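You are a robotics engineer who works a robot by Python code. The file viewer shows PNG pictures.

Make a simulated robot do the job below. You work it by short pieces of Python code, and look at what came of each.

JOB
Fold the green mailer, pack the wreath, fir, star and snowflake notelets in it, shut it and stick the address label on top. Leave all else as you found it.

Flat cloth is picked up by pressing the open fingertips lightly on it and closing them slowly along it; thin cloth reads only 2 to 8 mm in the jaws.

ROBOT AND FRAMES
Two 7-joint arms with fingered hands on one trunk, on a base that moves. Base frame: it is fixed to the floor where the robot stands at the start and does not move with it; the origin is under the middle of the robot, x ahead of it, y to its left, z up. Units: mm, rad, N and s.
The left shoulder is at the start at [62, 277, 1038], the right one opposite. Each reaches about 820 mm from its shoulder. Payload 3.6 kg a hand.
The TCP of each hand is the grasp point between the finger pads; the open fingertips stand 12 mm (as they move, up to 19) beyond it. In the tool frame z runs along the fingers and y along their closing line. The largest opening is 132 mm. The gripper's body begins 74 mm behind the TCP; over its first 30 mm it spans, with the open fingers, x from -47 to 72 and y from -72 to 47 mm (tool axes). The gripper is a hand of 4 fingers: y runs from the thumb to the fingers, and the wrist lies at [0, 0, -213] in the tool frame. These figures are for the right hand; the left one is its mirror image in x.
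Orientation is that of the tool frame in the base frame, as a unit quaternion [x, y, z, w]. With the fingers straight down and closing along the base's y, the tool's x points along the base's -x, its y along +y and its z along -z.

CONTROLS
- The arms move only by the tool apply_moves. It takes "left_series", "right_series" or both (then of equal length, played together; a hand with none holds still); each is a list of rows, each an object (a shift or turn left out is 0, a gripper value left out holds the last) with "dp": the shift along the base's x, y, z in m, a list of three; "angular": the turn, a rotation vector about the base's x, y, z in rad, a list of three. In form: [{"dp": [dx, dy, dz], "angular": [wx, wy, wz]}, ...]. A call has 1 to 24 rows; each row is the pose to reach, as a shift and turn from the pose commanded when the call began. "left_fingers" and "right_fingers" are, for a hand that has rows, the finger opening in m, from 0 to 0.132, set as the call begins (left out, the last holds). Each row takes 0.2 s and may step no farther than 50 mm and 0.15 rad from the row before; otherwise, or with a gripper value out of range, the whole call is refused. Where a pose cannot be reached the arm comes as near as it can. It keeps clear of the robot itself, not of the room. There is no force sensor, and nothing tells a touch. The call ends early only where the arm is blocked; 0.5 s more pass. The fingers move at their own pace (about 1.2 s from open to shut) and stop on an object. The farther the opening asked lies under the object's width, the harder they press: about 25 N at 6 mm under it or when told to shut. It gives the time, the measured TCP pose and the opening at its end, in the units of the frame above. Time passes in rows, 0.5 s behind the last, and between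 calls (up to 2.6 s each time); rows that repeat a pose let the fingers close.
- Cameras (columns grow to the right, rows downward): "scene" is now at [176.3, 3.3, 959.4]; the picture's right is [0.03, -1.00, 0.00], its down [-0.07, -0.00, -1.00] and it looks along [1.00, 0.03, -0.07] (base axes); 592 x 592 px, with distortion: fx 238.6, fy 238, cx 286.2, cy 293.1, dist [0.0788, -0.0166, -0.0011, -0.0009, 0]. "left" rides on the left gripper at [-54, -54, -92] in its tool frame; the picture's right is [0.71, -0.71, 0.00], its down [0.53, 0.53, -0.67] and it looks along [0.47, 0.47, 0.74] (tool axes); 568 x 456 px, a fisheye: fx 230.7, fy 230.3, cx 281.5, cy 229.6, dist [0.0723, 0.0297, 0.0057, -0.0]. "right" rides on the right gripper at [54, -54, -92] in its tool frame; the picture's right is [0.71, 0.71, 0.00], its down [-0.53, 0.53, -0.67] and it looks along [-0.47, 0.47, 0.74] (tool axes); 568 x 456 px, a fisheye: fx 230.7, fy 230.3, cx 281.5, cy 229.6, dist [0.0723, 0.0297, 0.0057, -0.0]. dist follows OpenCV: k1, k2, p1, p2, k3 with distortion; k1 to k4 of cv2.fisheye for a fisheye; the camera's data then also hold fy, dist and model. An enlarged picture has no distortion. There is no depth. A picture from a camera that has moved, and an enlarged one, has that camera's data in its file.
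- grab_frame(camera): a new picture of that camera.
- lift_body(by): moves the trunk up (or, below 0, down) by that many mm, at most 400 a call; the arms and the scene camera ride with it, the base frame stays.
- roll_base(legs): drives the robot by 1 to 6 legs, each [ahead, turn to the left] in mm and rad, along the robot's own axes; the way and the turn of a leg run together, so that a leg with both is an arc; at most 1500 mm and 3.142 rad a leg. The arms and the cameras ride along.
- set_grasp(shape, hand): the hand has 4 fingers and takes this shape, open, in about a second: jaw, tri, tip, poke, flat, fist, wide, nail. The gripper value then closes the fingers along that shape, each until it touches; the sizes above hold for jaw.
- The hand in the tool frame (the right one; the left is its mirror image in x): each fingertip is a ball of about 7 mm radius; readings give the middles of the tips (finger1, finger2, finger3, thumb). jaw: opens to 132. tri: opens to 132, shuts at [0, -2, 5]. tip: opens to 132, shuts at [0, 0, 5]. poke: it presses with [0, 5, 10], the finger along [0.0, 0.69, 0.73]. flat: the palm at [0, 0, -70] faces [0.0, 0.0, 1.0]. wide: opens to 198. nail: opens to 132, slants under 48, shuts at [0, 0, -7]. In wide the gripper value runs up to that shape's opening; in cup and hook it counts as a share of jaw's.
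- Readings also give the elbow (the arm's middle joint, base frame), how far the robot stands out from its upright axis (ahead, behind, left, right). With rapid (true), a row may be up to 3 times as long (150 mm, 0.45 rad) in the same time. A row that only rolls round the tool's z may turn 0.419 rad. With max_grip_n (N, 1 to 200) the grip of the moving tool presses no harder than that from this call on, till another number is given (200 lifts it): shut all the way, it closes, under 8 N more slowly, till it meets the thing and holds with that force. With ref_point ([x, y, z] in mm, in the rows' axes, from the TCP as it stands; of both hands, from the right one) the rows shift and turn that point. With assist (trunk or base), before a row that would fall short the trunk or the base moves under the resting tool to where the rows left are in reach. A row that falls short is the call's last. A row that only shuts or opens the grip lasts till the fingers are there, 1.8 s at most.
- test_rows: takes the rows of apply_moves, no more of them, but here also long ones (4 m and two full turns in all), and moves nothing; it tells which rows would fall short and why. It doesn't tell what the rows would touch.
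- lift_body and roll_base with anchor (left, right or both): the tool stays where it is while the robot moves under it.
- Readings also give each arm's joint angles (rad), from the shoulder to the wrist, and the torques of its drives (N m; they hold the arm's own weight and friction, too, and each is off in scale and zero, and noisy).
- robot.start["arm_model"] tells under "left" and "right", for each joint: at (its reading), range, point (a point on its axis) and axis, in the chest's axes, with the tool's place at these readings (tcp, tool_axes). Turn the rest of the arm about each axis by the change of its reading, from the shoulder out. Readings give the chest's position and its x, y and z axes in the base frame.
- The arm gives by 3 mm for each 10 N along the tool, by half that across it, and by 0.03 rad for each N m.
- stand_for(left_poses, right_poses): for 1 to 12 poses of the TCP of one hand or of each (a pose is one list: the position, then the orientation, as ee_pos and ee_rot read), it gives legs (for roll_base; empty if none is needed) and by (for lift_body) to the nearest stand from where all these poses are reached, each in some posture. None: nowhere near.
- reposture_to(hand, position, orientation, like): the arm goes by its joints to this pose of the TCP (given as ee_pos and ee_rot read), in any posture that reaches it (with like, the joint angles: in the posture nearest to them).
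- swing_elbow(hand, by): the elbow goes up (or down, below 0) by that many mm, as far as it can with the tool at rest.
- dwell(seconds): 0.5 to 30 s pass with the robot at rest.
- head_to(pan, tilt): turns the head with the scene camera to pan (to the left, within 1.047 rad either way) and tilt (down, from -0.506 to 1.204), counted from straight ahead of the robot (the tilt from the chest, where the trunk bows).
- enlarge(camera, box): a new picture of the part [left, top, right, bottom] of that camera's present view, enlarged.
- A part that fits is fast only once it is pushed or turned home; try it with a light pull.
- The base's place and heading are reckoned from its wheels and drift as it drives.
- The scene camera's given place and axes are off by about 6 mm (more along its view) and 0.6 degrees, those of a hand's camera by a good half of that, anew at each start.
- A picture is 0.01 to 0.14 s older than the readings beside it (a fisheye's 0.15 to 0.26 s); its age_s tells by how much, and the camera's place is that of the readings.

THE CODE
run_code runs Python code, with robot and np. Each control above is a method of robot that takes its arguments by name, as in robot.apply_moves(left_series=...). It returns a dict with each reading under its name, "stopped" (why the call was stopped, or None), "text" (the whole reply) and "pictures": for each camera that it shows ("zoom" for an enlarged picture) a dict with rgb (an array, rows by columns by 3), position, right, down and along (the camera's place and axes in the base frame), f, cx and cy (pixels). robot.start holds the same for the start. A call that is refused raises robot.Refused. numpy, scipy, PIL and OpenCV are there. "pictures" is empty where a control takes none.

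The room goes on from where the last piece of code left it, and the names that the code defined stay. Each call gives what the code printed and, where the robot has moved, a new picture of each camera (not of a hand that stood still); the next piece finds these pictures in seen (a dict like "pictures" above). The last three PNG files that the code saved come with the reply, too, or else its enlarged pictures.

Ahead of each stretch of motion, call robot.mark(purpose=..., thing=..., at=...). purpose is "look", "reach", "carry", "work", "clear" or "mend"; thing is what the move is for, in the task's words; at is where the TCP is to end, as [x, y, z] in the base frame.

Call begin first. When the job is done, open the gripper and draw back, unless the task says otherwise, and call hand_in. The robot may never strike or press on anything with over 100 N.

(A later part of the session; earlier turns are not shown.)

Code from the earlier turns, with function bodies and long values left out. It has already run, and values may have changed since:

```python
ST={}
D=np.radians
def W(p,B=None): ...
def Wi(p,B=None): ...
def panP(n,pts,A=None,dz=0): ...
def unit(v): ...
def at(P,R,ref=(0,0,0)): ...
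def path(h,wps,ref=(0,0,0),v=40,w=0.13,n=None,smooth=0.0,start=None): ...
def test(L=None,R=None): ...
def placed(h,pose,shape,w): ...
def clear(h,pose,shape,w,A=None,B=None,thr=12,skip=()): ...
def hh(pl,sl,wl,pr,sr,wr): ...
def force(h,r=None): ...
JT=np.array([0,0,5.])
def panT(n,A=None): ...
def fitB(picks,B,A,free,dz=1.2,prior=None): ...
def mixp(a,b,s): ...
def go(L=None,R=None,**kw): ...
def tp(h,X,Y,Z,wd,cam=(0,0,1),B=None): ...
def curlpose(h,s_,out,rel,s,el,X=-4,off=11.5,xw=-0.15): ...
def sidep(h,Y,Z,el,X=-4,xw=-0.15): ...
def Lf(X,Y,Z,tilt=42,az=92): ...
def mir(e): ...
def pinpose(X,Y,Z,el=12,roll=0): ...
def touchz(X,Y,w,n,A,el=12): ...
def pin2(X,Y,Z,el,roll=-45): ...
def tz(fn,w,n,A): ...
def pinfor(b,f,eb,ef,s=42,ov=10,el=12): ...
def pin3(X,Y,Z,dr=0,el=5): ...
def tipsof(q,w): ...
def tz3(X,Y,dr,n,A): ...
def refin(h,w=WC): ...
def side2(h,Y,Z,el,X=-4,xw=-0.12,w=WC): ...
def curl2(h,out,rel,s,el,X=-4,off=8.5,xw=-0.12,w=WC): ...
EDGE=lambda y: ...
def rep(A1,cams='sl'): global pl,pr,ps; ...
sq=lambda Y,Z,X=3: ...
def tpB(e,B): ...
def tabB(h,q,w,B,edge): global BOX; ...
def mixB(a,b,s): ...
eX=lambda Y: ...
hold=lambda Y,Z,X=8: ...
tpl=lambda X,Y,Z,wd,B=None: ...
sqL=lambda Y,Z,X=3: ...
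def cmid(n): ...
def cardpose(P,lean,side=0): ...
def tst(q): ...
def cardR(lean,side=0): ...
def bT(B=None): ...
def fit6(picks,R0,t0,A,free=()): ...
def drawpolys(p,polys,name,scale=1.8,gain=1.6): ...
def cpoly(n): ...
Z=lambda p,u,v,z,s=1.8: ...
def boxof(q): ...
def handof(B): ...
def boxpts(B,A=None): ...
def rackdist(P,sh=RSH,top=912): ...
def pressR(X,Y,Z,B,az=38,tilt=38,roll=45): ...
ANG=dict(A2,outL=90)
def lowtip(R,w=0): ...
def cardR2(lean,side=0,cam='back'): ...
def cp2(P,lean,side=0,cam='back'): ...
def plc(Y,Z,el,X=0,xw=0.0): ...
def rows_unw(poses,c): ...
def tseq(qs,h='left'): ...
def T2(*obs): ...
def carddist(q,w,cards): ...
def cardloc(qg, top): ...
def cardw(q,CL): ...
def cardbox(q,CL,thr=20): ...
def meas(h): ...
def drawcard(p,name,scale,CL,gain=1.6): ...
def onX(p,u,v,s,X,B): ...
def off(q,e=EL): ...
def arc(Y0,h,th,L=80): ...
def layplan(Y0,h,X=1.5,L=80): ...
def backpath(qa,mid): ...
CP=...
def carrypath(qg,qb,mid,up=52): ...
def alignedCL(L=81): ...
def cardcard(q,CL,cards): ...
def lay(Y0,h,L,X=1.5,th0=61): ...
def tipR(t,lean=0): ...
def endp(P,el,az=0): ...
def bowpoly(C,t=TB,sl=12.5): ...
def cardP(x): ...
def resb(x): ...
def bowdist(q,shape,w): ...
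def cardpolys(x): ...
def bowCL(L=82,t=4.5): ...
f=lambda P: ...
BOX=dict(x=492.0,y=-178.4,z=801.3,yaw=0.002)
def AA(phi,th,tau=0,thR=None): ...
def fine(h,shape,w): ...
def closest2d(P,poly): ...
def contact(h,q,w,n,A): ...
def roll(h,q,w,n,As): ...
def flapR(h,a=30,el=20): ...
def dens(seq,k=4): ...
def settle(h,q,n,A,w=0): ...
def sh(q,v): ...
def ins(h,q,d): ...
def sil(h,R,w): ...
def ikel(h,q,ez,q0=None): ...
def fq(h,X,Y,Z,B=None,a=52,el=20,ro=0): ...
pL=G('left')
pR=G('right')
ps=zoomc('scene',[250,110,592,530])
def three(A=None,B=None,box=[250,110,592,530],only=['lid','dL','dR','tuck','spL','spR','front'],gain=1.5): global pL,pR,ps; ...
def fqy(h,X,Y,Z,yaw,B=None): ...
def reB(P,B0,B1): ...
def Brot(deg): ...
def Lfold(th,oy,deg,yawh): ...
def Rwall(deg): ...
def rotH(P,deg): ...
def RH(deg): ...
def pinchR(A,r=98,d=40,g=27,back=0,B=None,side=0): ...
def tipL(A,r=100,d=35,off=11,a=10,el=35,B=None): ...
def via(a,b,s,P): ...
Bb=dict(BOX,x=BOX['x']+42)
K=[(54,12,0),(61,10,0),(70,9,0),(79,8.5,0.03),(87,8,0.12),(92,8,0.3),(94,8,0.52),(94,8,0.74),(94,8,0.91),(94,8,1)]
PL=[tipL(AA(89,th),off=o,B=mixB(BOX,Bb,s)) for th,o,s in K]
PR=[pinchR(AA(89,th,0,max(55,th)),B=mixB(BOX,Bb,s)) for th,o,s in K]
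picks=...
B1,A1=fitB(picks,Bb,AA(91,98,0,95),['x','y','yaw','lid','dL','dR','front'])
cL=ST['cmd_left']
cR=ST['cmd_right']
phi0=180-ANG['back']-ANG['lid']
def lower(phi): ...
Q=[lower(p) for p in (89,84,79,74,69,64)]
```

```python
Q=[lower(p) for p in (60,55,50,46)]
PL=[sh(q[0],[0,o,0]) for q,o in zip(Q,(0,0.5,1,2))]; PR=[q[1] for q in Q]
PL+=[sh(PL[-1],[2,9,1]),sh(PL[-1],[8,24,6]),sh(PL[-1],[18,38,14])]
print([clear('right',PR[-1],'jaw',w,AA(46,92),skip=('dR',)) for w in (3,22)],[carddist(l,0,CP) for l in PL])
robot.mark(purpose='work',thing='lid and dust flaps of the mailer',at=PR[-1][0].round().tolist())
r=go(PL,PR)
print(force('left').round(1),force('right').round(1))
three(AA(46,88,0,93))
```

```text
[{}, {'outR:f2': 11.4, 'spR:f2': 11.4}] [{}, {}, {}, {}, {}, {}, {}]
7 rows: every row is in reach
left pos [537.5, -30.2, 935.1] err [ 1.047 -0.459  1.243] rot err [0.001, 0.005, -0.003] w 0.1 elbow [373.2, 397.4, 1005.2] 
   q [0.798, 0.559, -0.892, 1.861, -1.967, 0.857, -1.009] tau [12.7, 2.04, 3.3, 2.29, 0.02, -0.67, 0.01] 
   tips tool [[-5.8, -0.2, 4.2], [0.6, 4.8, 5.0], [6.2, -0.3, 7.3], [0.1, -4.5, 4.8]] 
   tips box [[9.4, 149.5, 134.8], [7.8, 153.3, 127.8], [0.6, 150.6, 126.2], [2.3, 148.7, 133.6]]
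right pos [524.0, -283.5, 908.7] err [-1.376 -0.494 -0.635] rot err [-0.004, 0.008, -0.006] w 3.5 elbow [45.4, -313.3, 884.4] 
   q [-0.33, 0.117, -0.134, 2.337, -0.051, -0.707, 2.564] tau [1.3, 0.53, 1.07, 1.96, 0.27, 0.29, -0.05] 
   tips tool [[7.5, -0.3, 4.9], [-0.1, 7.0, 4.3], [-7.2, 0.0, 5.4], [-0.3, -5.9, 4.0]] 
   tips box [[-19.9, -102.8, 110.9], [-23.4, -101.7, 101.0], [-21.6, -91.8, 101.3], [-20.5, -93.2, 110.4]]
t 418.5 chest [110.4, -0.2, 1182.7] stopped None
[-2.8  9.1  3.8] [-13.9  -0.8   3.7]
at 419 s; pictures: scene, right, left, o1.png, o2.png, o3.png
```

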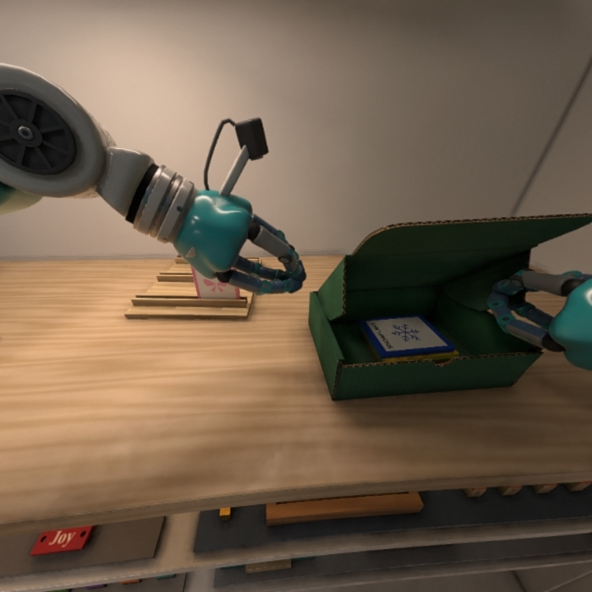

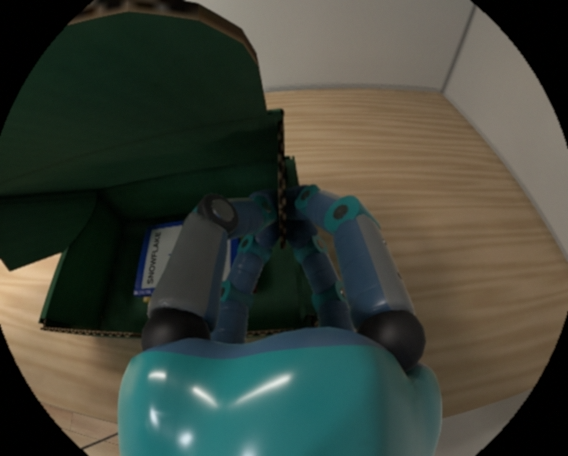

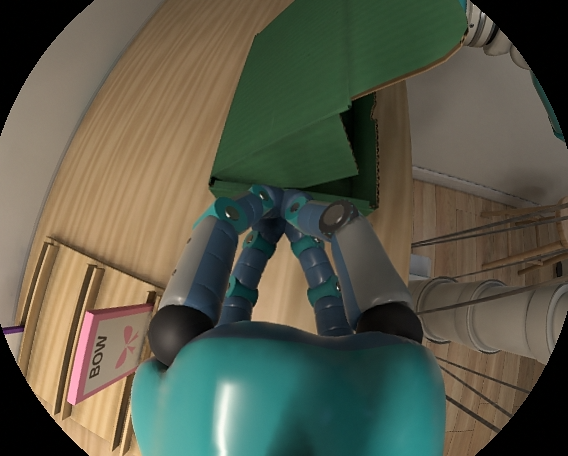

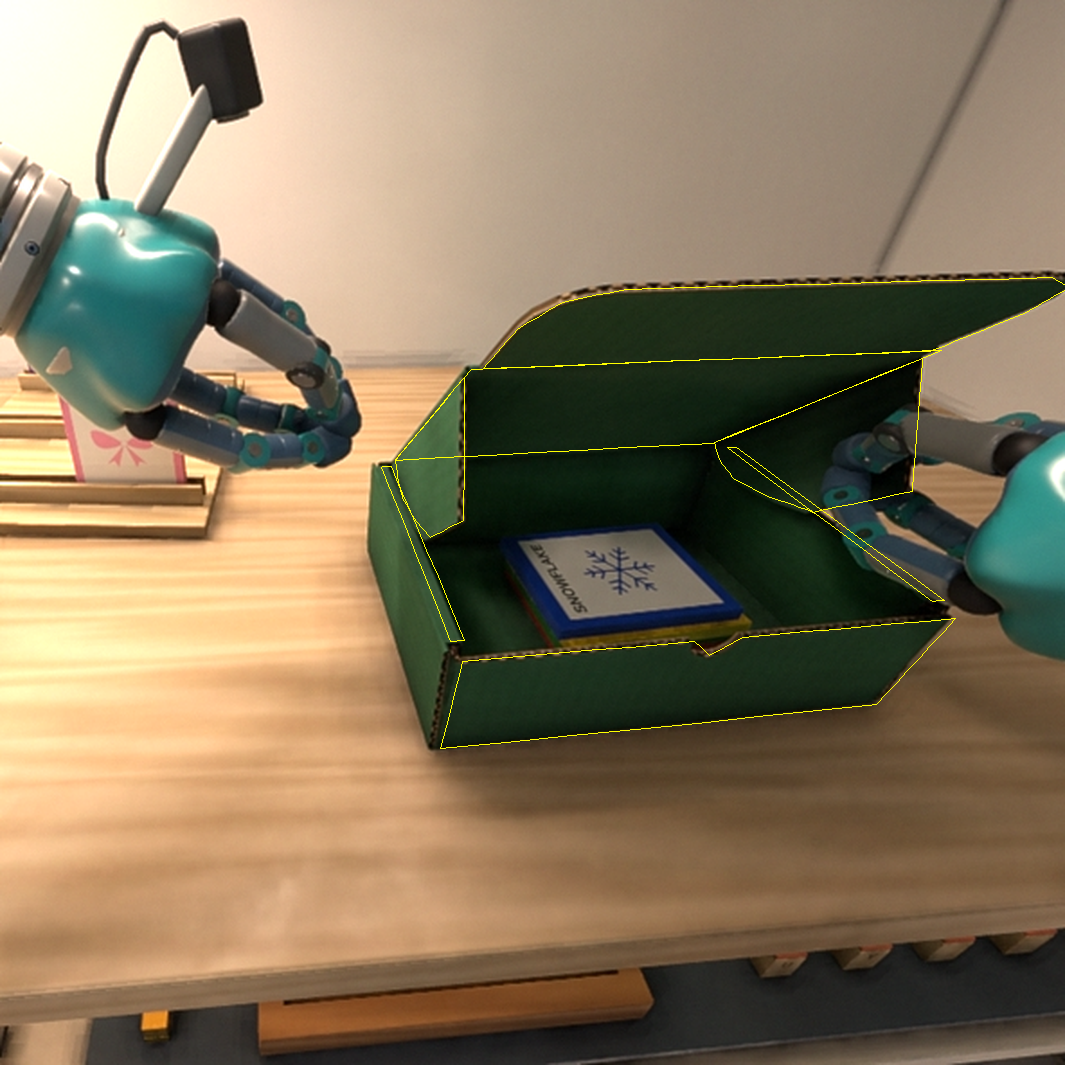

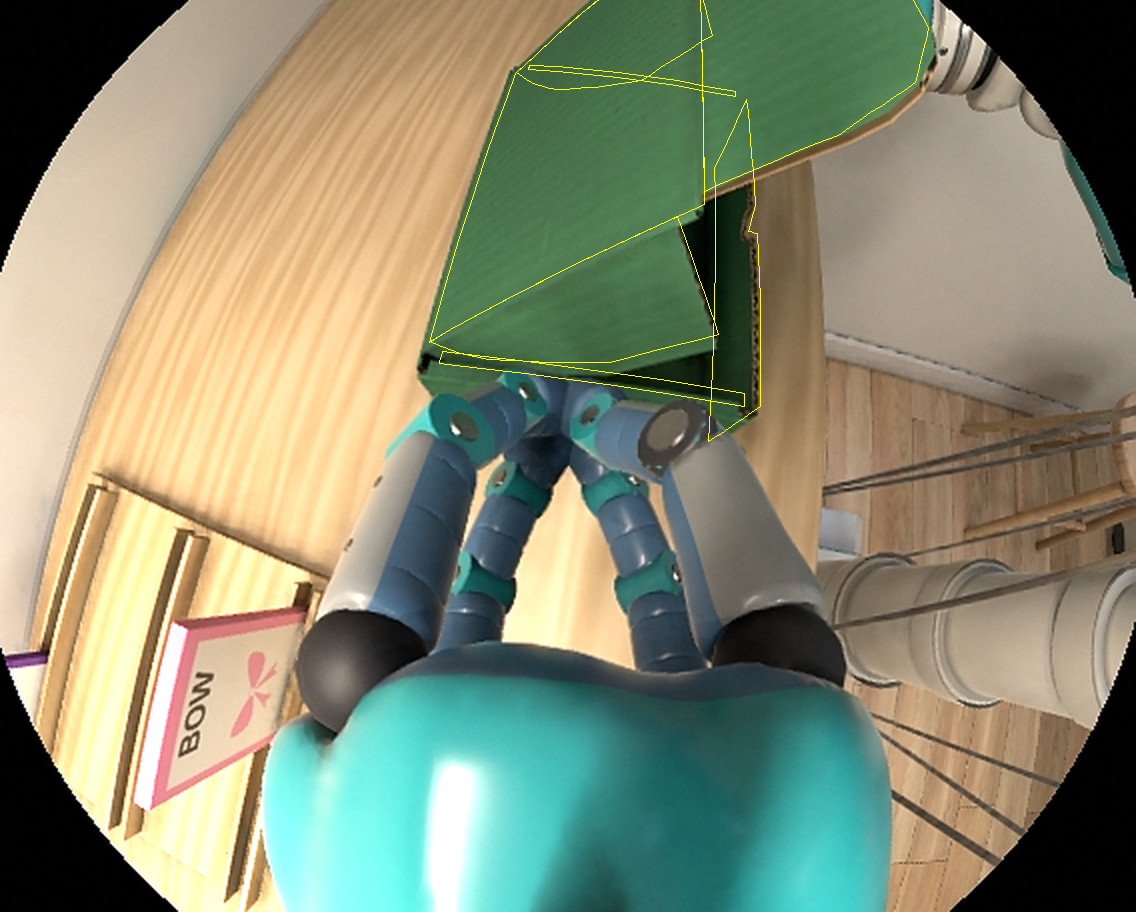

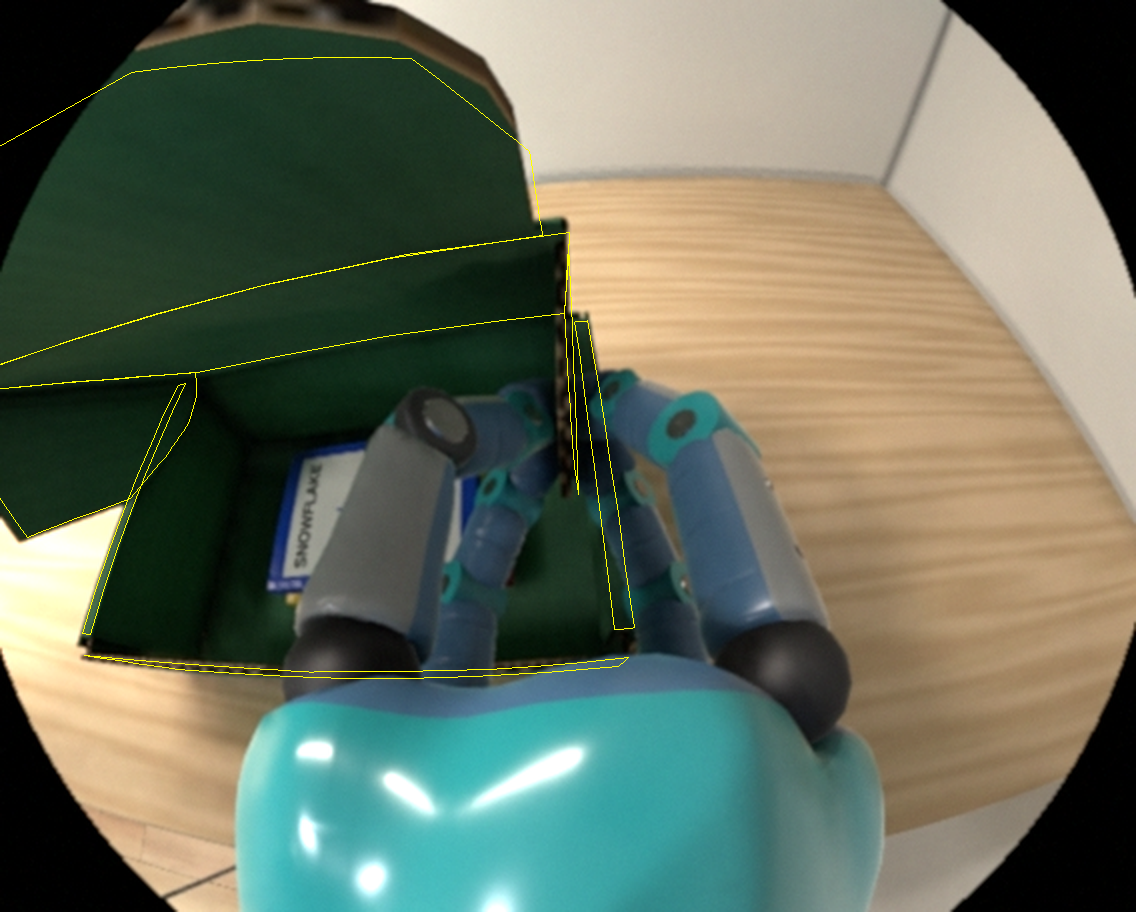

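```python
picks=[(ps,457,658,1.8,'front',(-135.7,110.5),0),(ps,708,653,1.8,'front',(-125,0),0),(ps,951,617,1.8,'front',(-135.7,-110.5),0),(ps,468,367,1.8,'lid',(276,102.8),0),(ps,938,348,1.8,'lid',(276,-102.8),0),
 (ps,461,520,1.8,'dL',(249.5,158),0),
 (pL,745,229,2,'front',(-125,0),0),(pL,755,408,2,'front',(-135.7,110.5),0),(pL,715,347,2,'dL',(249.5,158),0),(pL,699,211,2,'lid',(276,102.8),0),
 (pR,84,656,2,'front',(-135.7,110.5),0),(pR,566,495,2,'dR',(249.5,-158),0),(pR,563,223,2,'lid',(276,-102.8),0),(pR,22,540,2,'dL',(249.5,158),0)]
B1,A1=fitB(picks,BOX,AA(46,88,0,95),['x','y','yaw','lid','dL','dR','front'])
BOX.update(B1); ANG.update(A1)
WW=108
def wrench(ZA,XA=84.5,YA=45,el=30,a=0,cam=125):
    wd=np.array([-np.sin(D(a))*np.cos(D(el)),np.cos(D(a))*np.cos(D(el)),np.sin(D(el))]); v=unit(np.array([0,0,1.])-wd*wd[2]); u=np.cross(wd,v)
    q=tp('left',0,0,0,wd,u*np.cos(D(cam))+v*np.sin(D(cam))); T=Wi(np.array([[-1,0,0],[0,1,0],[1,0,0],[0,-1,0]])*(WW/2+6)@q[1].T+q[0]+q[1]@JT)
    i=T[:,2].argmin(); q=sh(q,np.array([XA,YA,ZA])-T[i]); return q,T+np.array([XA,YA,ZA])-T[i]
for cam in (125,130,135):
    q,T=wrench(57,cam=cam); print(cam,T.round(0).tolist(),(q[0]+q[1]@[0,0,-213]).round(0))
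    for ZA,phi in ((57,46),(45,36),(35,29),(22,15),(12,0)):
        q,T=wrench(ZA,cam=cam); print('  ',ZA,phi,clear('left',q,'jaw',WW,AA(phi,88),thr=10),carddist(q,WW,CP),round(placed('left',q,'jaw',WW)[:,2].min()-801-7,1))
```

```text
{'x': 543.5, 'y': -183.8, 'yaw': 0.0699, 'lid': 47.1, 'dL': 85.8, 'dR': 95.1, 'front': 87.0} res mm [1.  0.9 0.7 0.6 0.5 1.8 1.7 1.3 2.2 1.4 1.6 0.8 1.2 1.4]
125 [[105.0, -14.0, 159.0], [154.0, 21.0, 99.0], [84.0, 45.0, 57.0], [36.0, 10.0, 117.0]] [ 624.   27. 1018.]
   57 46 {'back:f3': -0.4, 'lid:f3': -0.4, 'lid:th': -1.7} {} 49.4
   45 36 {'back:f3': -1.5, 'lid:f3': -1.5, 'lid:th': -0.1, 'dL:f3': 7.9} {} 37.4
   35 29 {'back:f3': -1.0, 'lid:f3': -0.4, 'lid:th': -2.0, 'dL:f3': 5.8} {} 27.4
   22 15 {'back:f3': -0.3, 'lid:f3': 1.4, 'lid:th': -2.6, 'ebL:f3': 8.7, 'dL:f3': 4.0} {} 14.4
   12 0 {'base:f3': 8.1, 'back:f3': 0.3, 'back:body': 4.9, 'lid:f3': 2.3, 'lid:th': -1.5, 'lid:body': 6.2, 'ebL:f3': 6.8, 'ebL:body': 7.1, 'outL:body': 7.1, 'dL:f3': 3.8, 'dL:body': 6.9} {} 4.4
130 [[95.0, -15.0, 161.0], [150.0, 18.0, 104.0], [84.0, 45.0, 57.0], [30.0, 12.0, 113.0]] [ 619.   26. 1019.]
   57 46 {'back:f3': -0.1, 'lid:f3': -0.1, 'lid:th': -8.3} {} 49.4
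   45 36 {'back:f3': -1.2, 'lid:f3': -1.2, 'lid:th': -6.8, 'dL:f3': 7.8} {} 37.4
   35 29 {'back:f3': -0.7, 'lid:f3': -0.6, 'lid:th': -8.3, 'dL:f3': 5.4} {} 27.4
   22 15 {'back:f3': 0.0, 'lid:f3': 0.3, 'lid:th': -8.0, 'ebL:f3': 8.1, 'dL:f3': 3.0} {} 14.4
   12 0 {'base:f3': 8.2, 'back:f3': 0.6, 'back:body': 3.6, 'lid:f3': 0.7, 'lid:th': -5.4, 'lid:body': 4.9, 'ebL:f3': 5.8, 'ebL:body': 6.0, 'outL:f3': 9.5, 'outL:body': 5.6, 'spL:f3': 9.9, 'spL:body': 8.9, 'inL:f3': 9.9, 'inL:body': 9.1, 'dL:f3': 2.3, 'dL:body': 5.6} {} 4.4
135 [[84.0, -15.0, 161.0], [144.0, 15.0, 109.0], [84.0, 45.0, 57.0], [24.0, 15.0, 109.0]] [ 614.   25. 1019.]
   57 46 {'back:f3': 0.1, 'lid:f3': 0.1, 'lid:th': -8.7} {} 49.4
   45 36 {'back:f3': -0.9, 'lid:f3': -0.9, 'lid:th': -8.3, 'dL:f3': 7.8} {} 37.4
   35 29 {'back:f3': -0.9, 'lid:f3': -0.8, 'lid:th': -8.0, 'dL:f3': 5.0} {} 27.4
   22 15 {'back:f3': -0.8, 'lid:f3': -0.8, 'lid:th': -8.5, 'ebL:f3': 7.5, 'spL:f3': 9.9, 'inL:f3': 9.9, 'dL:f3': 2.1} {} 14.4
   12 0 {'base:f3': 8.2, 'back:f3': -0.9, 'back:body': 2.3, 'lid:f3': -0.9, 'lid:th': -7.9, 'lid:body': 3.7, 'ebL:f3': 4.8, 'ebL:body': 4.9, 'outL:f3': 8.4, 'outL:body': 4.1, 'spL:f3': 8.5, 'spL:body': 7.2, 'inL:f3': 8.4, 'inL:body': 7.4, 'dL:f3': 0.8, 'dL:body': 4.3} {} 4.4
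at 419 s; pictures: none, as the robot has not moved
```

```python
YV=25
def vR(X,Z,Y=None,eps=30,beta=52):
    e=np.array([-np.cos(D(eps)),0,np.sin(D(eps))]); wd=e*np.cos(D(beta))+np.array([0,-np.sin(D(beta)),0]); up=np.array([np.sin(D(eps)),0,np.cos(D(eps))])
    return tp('right',X,(YV if Y is None else Y)-4,Z,wd,up)
def tuckpt(phi,tau,d=59,off=0):
    P=panP('tuck',[[276+d,0,-off]],AA(phi,88,tau))[0]; return P[0],P[2]
def vEdge(phi,tau,gap=0,eps=30):
    X,Z_=tuckpt(phi,tau); return vR(X-(7.9+gap)*np.cos(D(eps)),Z_+(7.9+gap)*np.sin(D(eps)),eps=eps)
cR=ST['cmd_right']; cL=ST['cmd_left']; ax=-cR[1][:,2]
w1=(cR[0]+ax*30,cR[1]); preV=vEdge(37,0,22)
w2=at(W([-72,-100,122]),mixp(cR,preV,0.25)[1],JT); w3=at(W([-108,-80,135]),mixp(cR,preV,0.8)[1],JT); w4=at(W([-122,-25,170]),preV[1],JT)
PRw=path('right',[w1+(15,),w2,w3,w4,preV],v=26,w=0.11,smooth=0.4)
for i,r in enumerate(PRw):
    print(Wi([r[0]+r[1]@JT])[0].round(0),(r[0]+r[1]@[0,0,-213]).round(0),round(np.linalg.norm(r[0]+r[1]@[0,0,-213]-[151,-276,1210])),clear('right',r,'jaw',22,AA(46,88),thr=14),clear('right',r,'jaw',22,AA(37,88),thr=14))
FV=[vEdge(p,t) for p,t in ((37,0),(35,20),(34,40),(33,60),(31,80))]+[vR(-70,85)]
for r,(p,t) in zip(FV,((37,0),(35,20),(34,40),(33,60),(31,80),(29,100))): print(p,t,Wi([r[0]+r[1]@JT])[0].round(0),clear('right',r,'jaw',0,AA(p,88,t),thr=12),hh(wrench(45)[0],'jaw',WW,r,'jaw',0))
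print(robot.test_rows(right_series=rows_unw(PRw+FV,cR))['text'].split('\n')[0])
```

```text
[-34. -97. 111.] [ 306. -287.  972.] 284 {'dR:f1': -1.6, 'dR:f2': -2.3, 'dR:f3': 12.9, 'dR:th': 9.9} {'lid:f1': 12.6, 'lid:th': 4.3, 'tuck:th': 0.7, 'dR:f1': -1.0, 'dR:f2': -4.1, 'dR:f3': 12.3, 'dR:th': 9.2}
[-48. -97. 115.] [ 293. -288.  976.] 274 {'dR:f1': 4.8, 'dR:f2': 4.1, 'dR:th': 13.2} {'lid:th': 11.8, 'tuck:th': 5.7, 'dR:f1': 4.0, 'dR:f2': 1.4, 'dR:th': 11.8}
[-59. -98. 118.] [ 285. -312.  983.] 266 {'dR:f1': 13.9, 'dR:f2': 12.7} {'tuck:th': 9.7, 'dR:f1': 13.1, 'dR:f2': 11.7}
[-69. -99. 121.] [ 280. -337.  990.] 262 {} {'tuck:th': 13.3}
[-77. -97. 124.] [ 280. -358.  996.] 263 {} {}
[-84. -93. 126.] [ 282. -375. 1000.] 267 {} {}
[-92. -89. 129.] [ 287. -392. 1003.] 273 {} {}
[-99. -85. 132.] [ 293. -408. 1006.] 282 {} {}
[-106.  -80.  135.] [ 302. -420. 1008.] 290 {} {}
[-112.  -64.  145.] [ 308. -417. 1017.] 286 {} {}
[-118.  -42.  159.] [ 314. -406. 1029.] 276 {} {'tuck:f1': 12.3}
[-120.  -21.  173.] [ 321. -393. 1041.] 267 {} {'tuck:f1': 11.9}
[-114.    0.  186.] [ 325. -371. 1054.] 252 {} {'tuck:f1': 10.3}
[-108.   21.  199.] [ 330. -350. 1068.] 241 {} {}
37 0 [-89.  21. 188.] {'tuck:f1': -2.1, 'tuck:f2': -2.1, 'tuck:f3': 4.3, 'tuck:th': 4.3} (116.7, 'cam', 'f1')
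35 20 [-102.   21.  164.] {'tuck:f1': -2.1, 'tuck:f2': -2.1, 'tuck:f3': 4.3, 'tuck:th': 4.3} (121.8, 'th', 'f1')
34 40 [-105.   21.  141.] {'tuck:f1': -2.1, 'tuck:f2': -2.1, 'tuck:f3': 4.3, 'tuck:th': 4.3} (120.0, 'th', 'f1')
33 60 [-100.   21.  118.] {'tuck:f1': -2.4, 'tuck:f2': -2.1, 'tuck:f3': 4.3, 'tuck:th': 4.3} (112.5, 'th', 'f1')
31 80 [-89.  21.  96.] {'tuck:f1': -3.6, 'tuck:f2': -2.1, 'tuck:f3': 4.3, 'tuck:th': 4.0} (100.6, 'th', 'f1')
29 100 [-70.  21.  85.] {'front:f2': -1.8, 'front:f3': 10.6, 'tuck:f1': -5.7, 'tuck:f2': -3.7, 'tuck:f3': 3.9, 'tuck:th': 2.0} (82.5, 'th', 'f1')
every row is in reach
at 419 s; pictures: scene
```

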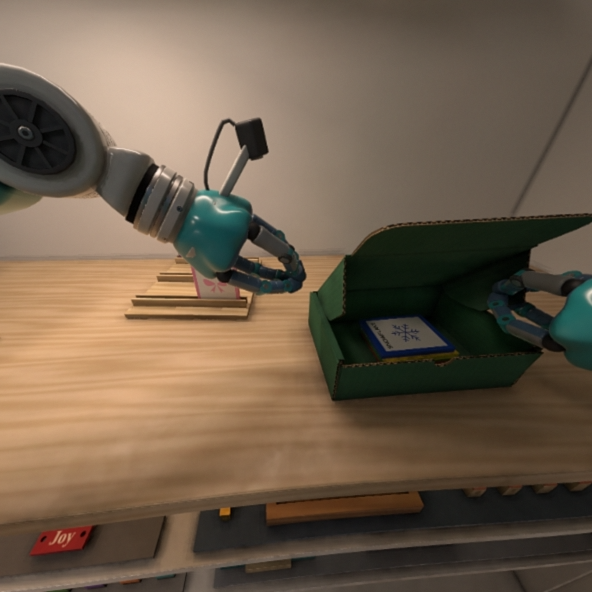

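```python
YA=45
qW=wrench(56)[0]; cL=ST['cmd_left']
u1=at(W([45,168,150]),mixp(cL,qW,0.35)[1],JT); u2=at(W([100,135,140]),mixp(cL,qW,0.85)[1],JT); u3=sh(qW,[8,40,16]); u4=sh(qW,[5,4,9])
PL=path('left',[u1+(20,),u2+(24,),u3+(32,),u4+(22,),qW+(7,)],v=26,w=0.13,smooth=0.35)
for i,l in enumerate(PL):
    w=min(WW,22*(i+1)+5); print(Wi([l[0]+l[1]@JT])[0].round(0),w,clear('left',l,'jaw',w,AA(46,88),thr=14),carddist(l,w,CP))
ok=all(min([99]+list(clear('left',l,'jaw',WW,AA(46,88),thr=14).values()))>3 for l in PL[2:-2]) and all(min([99]+list(carddist(l,WW,CP).values()))>15 for l in PL)
print(ok)
if ok:
    robot.mark(purpose='reach',thing='back wall and lid of the mailer',at=qW[0].round().tolist())
    r=go(PL,None,lf=WW,max_grip_n=200)
    three(AA(46,87,0,95))
```

```text
[ 21. 157. 138.] 27 {} {}
[ 37. 164. 146.] 49 {} {}
[ 56. 161. 148.] 71 {} {}
[ 76. 149. 144.] 93 {} {}
[ 95. 136. 140.] 108 {} {}
[101. 110. 135.] 108 {} {}
[102.  78. 128.] 108 {'back:f3': 9.4, 'lid:f3': 10.2, 'ebL:f3': 11.5, 'outL:f3': 12.1, 'dL:f3': 10.3} {}
[102.  50. 122.] 108 {'back:f3': 8.3, 'lid:f3': 8.3, 'lid:th': 13.4, 'dL:f3': 12.2} {}
[101.  29. 118.] 108 {'back:f3': 5.9, 'lid:f3': 5.9, 'lid:th': 9.2} {}
[ 98.  18. 113.] 108 {'back:f3': 3.1, 'lid:f3': 3.1, 'lid:th': 3.8, 'dL:f3': 13.9} {}
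[ 95.  15. 107.] 108 {'back:f3': -0.5, 'lid:f3': -0.5, 'lid:th': -2.4, 'dL:f3': 10.9} {}
True
11 rows: every row is in reach
left pos [636.8, -156.9, 911.8] err [0.001 0.566 0.828] rot err [-0.008, 0.009, 0.003] w 106.9 elbow [415.8, 230.4, 1043.7] 
   q [1.084, 0.068, -0.859, 0.88, -1.459, 0.805, -2.407] tau [13.87, -0.09, 0.96, 2.29, 0.01, 0.07, -0.07] 
   tips tool [[-60.1, 0.0, 5.5], [0.1, 61.1, 5.0], [61.9, -0.2, 5.8], [0.0, -60.4, 4.6]] 
   tips box [[106.0, -13.6, 159.2], [155.0, 21.5, 98.1], [83.4, 45.4, 54.8], [35.6, 11.0, 117.9]]
t 421.2 chest [110.4, -0.2, 1182.7] stopped None
at 421 s; pictures: scene, left, o1.png, o2.png, o3.png
```

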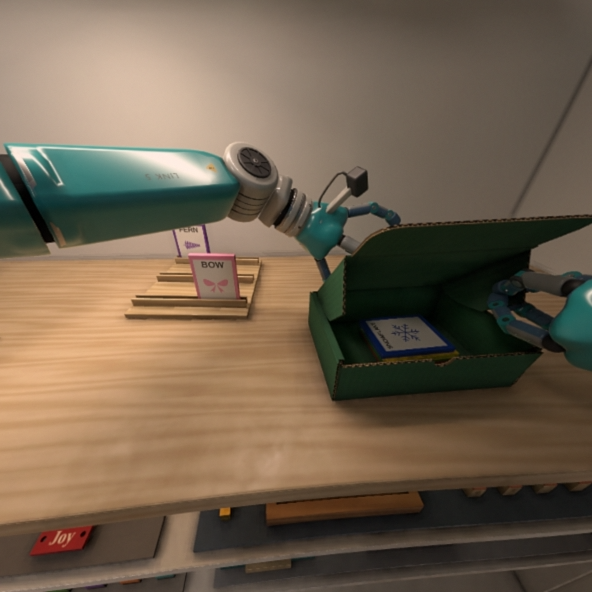

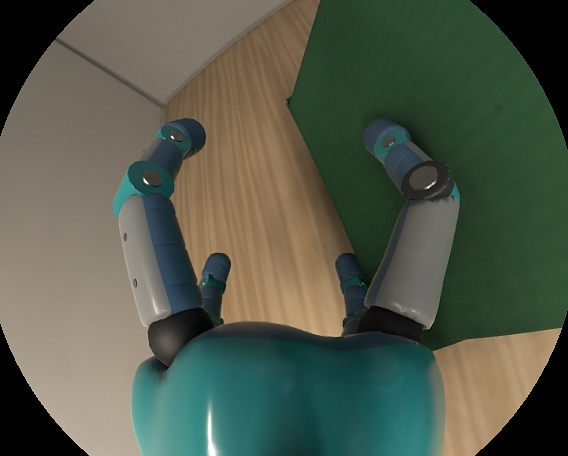

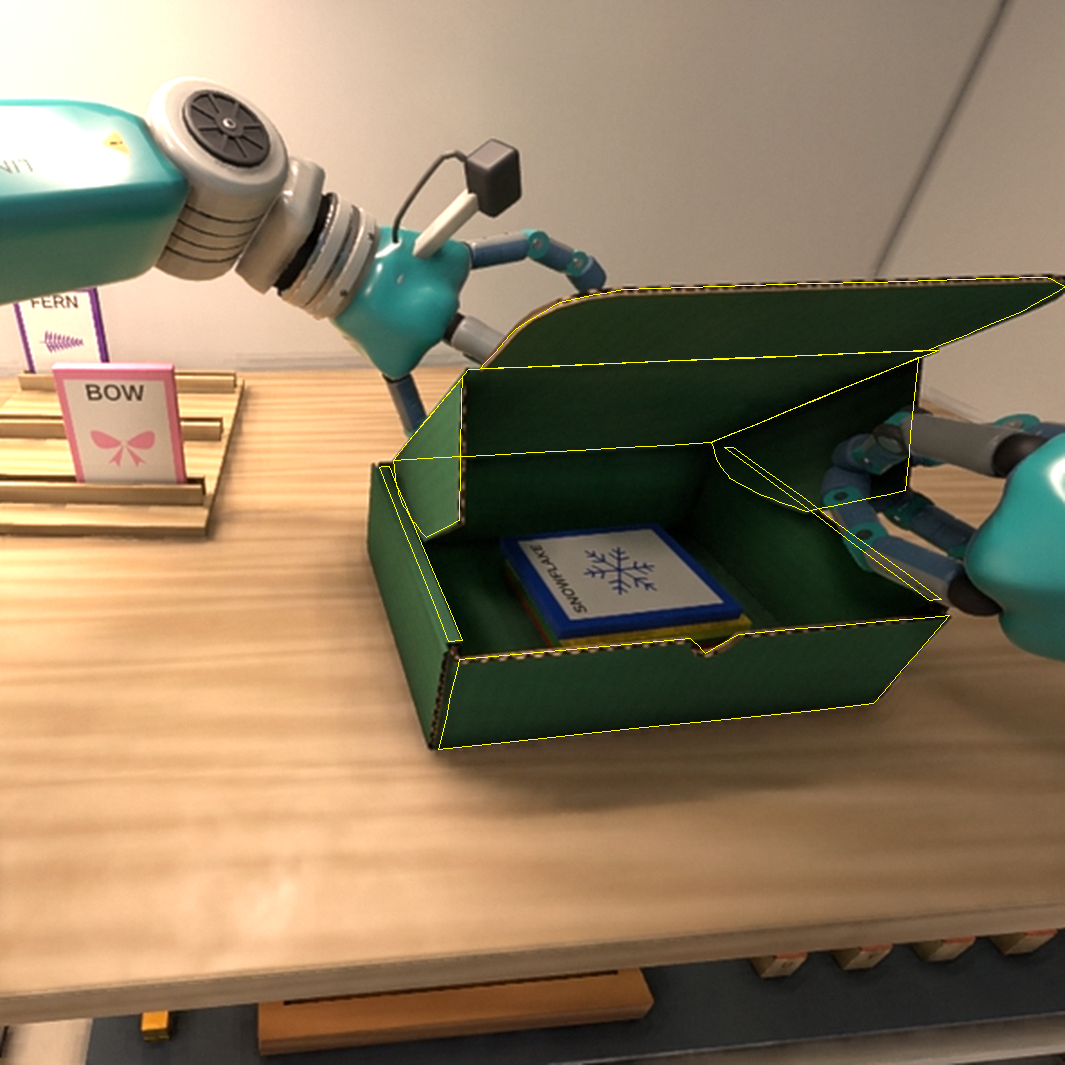

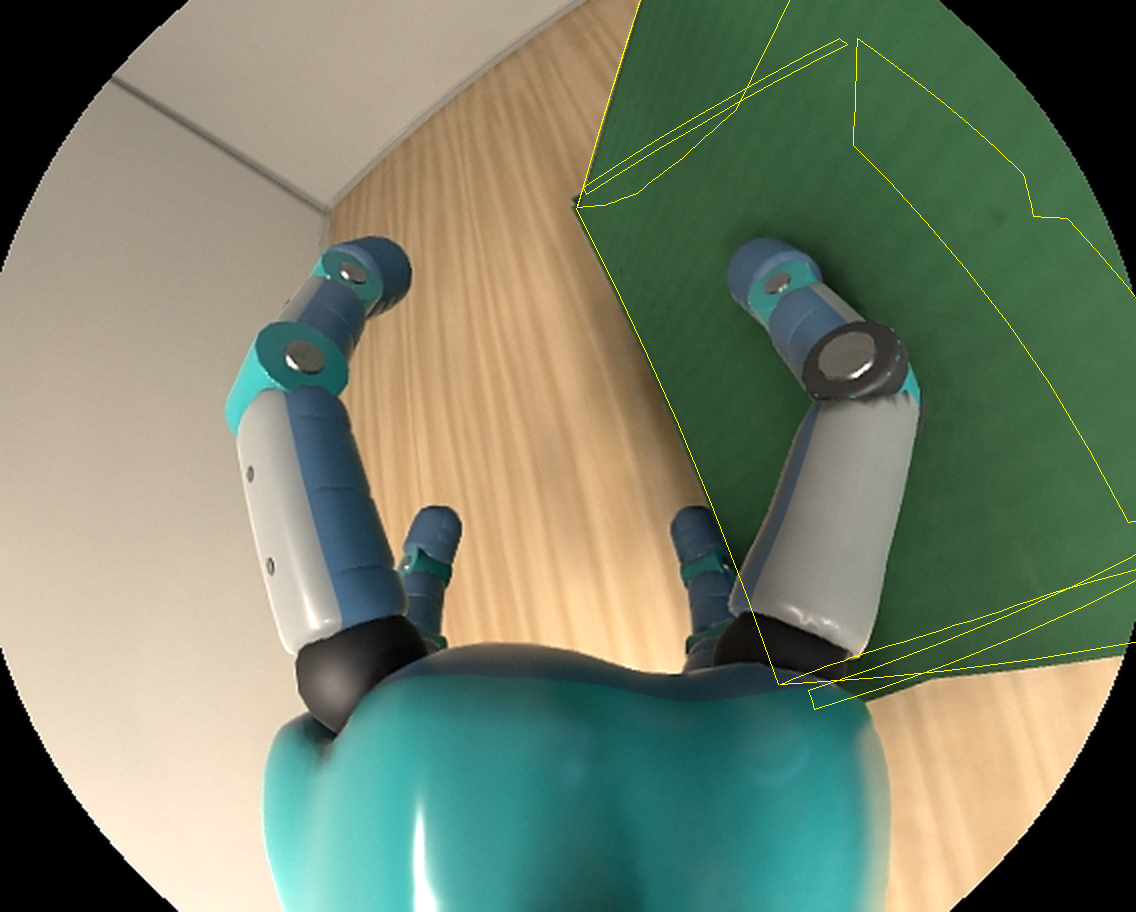

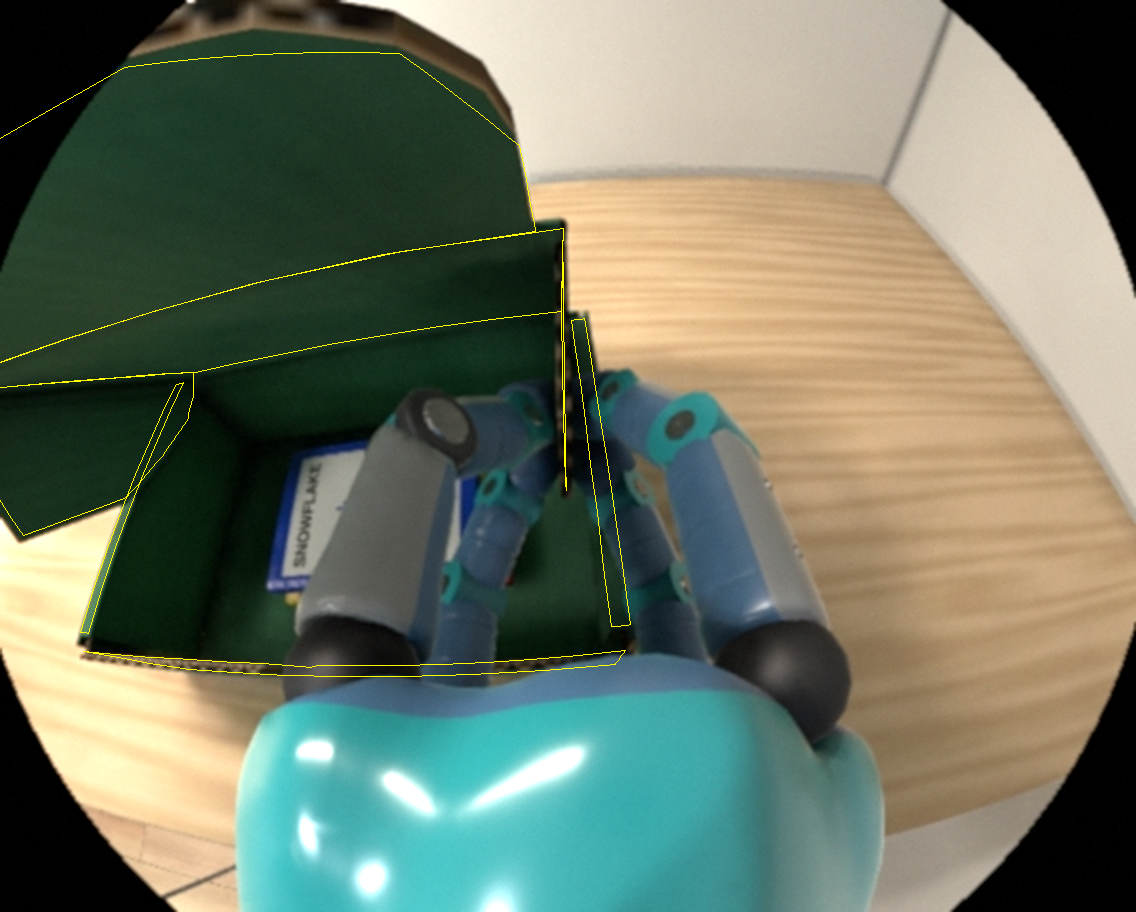

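```python
cR=ST['cmd_right']
robot.mark(purpose='clear',thing='right dust flap of the mailer',at=sh(cR,[0,-6,2])[0].round().tolist())
r=go(None,[sh(cR,[0,-3,1]),sh(cR,[0,-6,2])],rf=26,max_grip_n=200)
three(AA(46,87,0,87))
```

```text
2 rows: every row is in reach
right pos [525.2, -288.9, 911.7] err [-0.595  0.091  0.365] rot err [-0.006, 0.006, -0.005] w 19.8 elbow [49.7, -318.7, 884.1] 
   q [-0.325, 0.136, -0.119, 2.337, -0.028, -0.709, 2.566] tau [2.83, 1.32, 2.36, 2.68, 0.02, 0.63, -0.03] 
   tips tool [[14.4, -0.3, 5.0], [0.8, 16.0, 4.2], [-15.3, 0.4, 4.2], [0.0, -16.3, 5.1]] 
   tips box [[-18.7, -114.6, 118.3], [-25.4, -114.7, 98.1], [-23.8, -92.3, 99.3], [-16.6, -93.3, 120.8]]
t 422.1 chest [110.6, -0.0, 1182.7] stopped None
at 422 s; pictures: scene, right, o1.png, o2.png, o3.png
```

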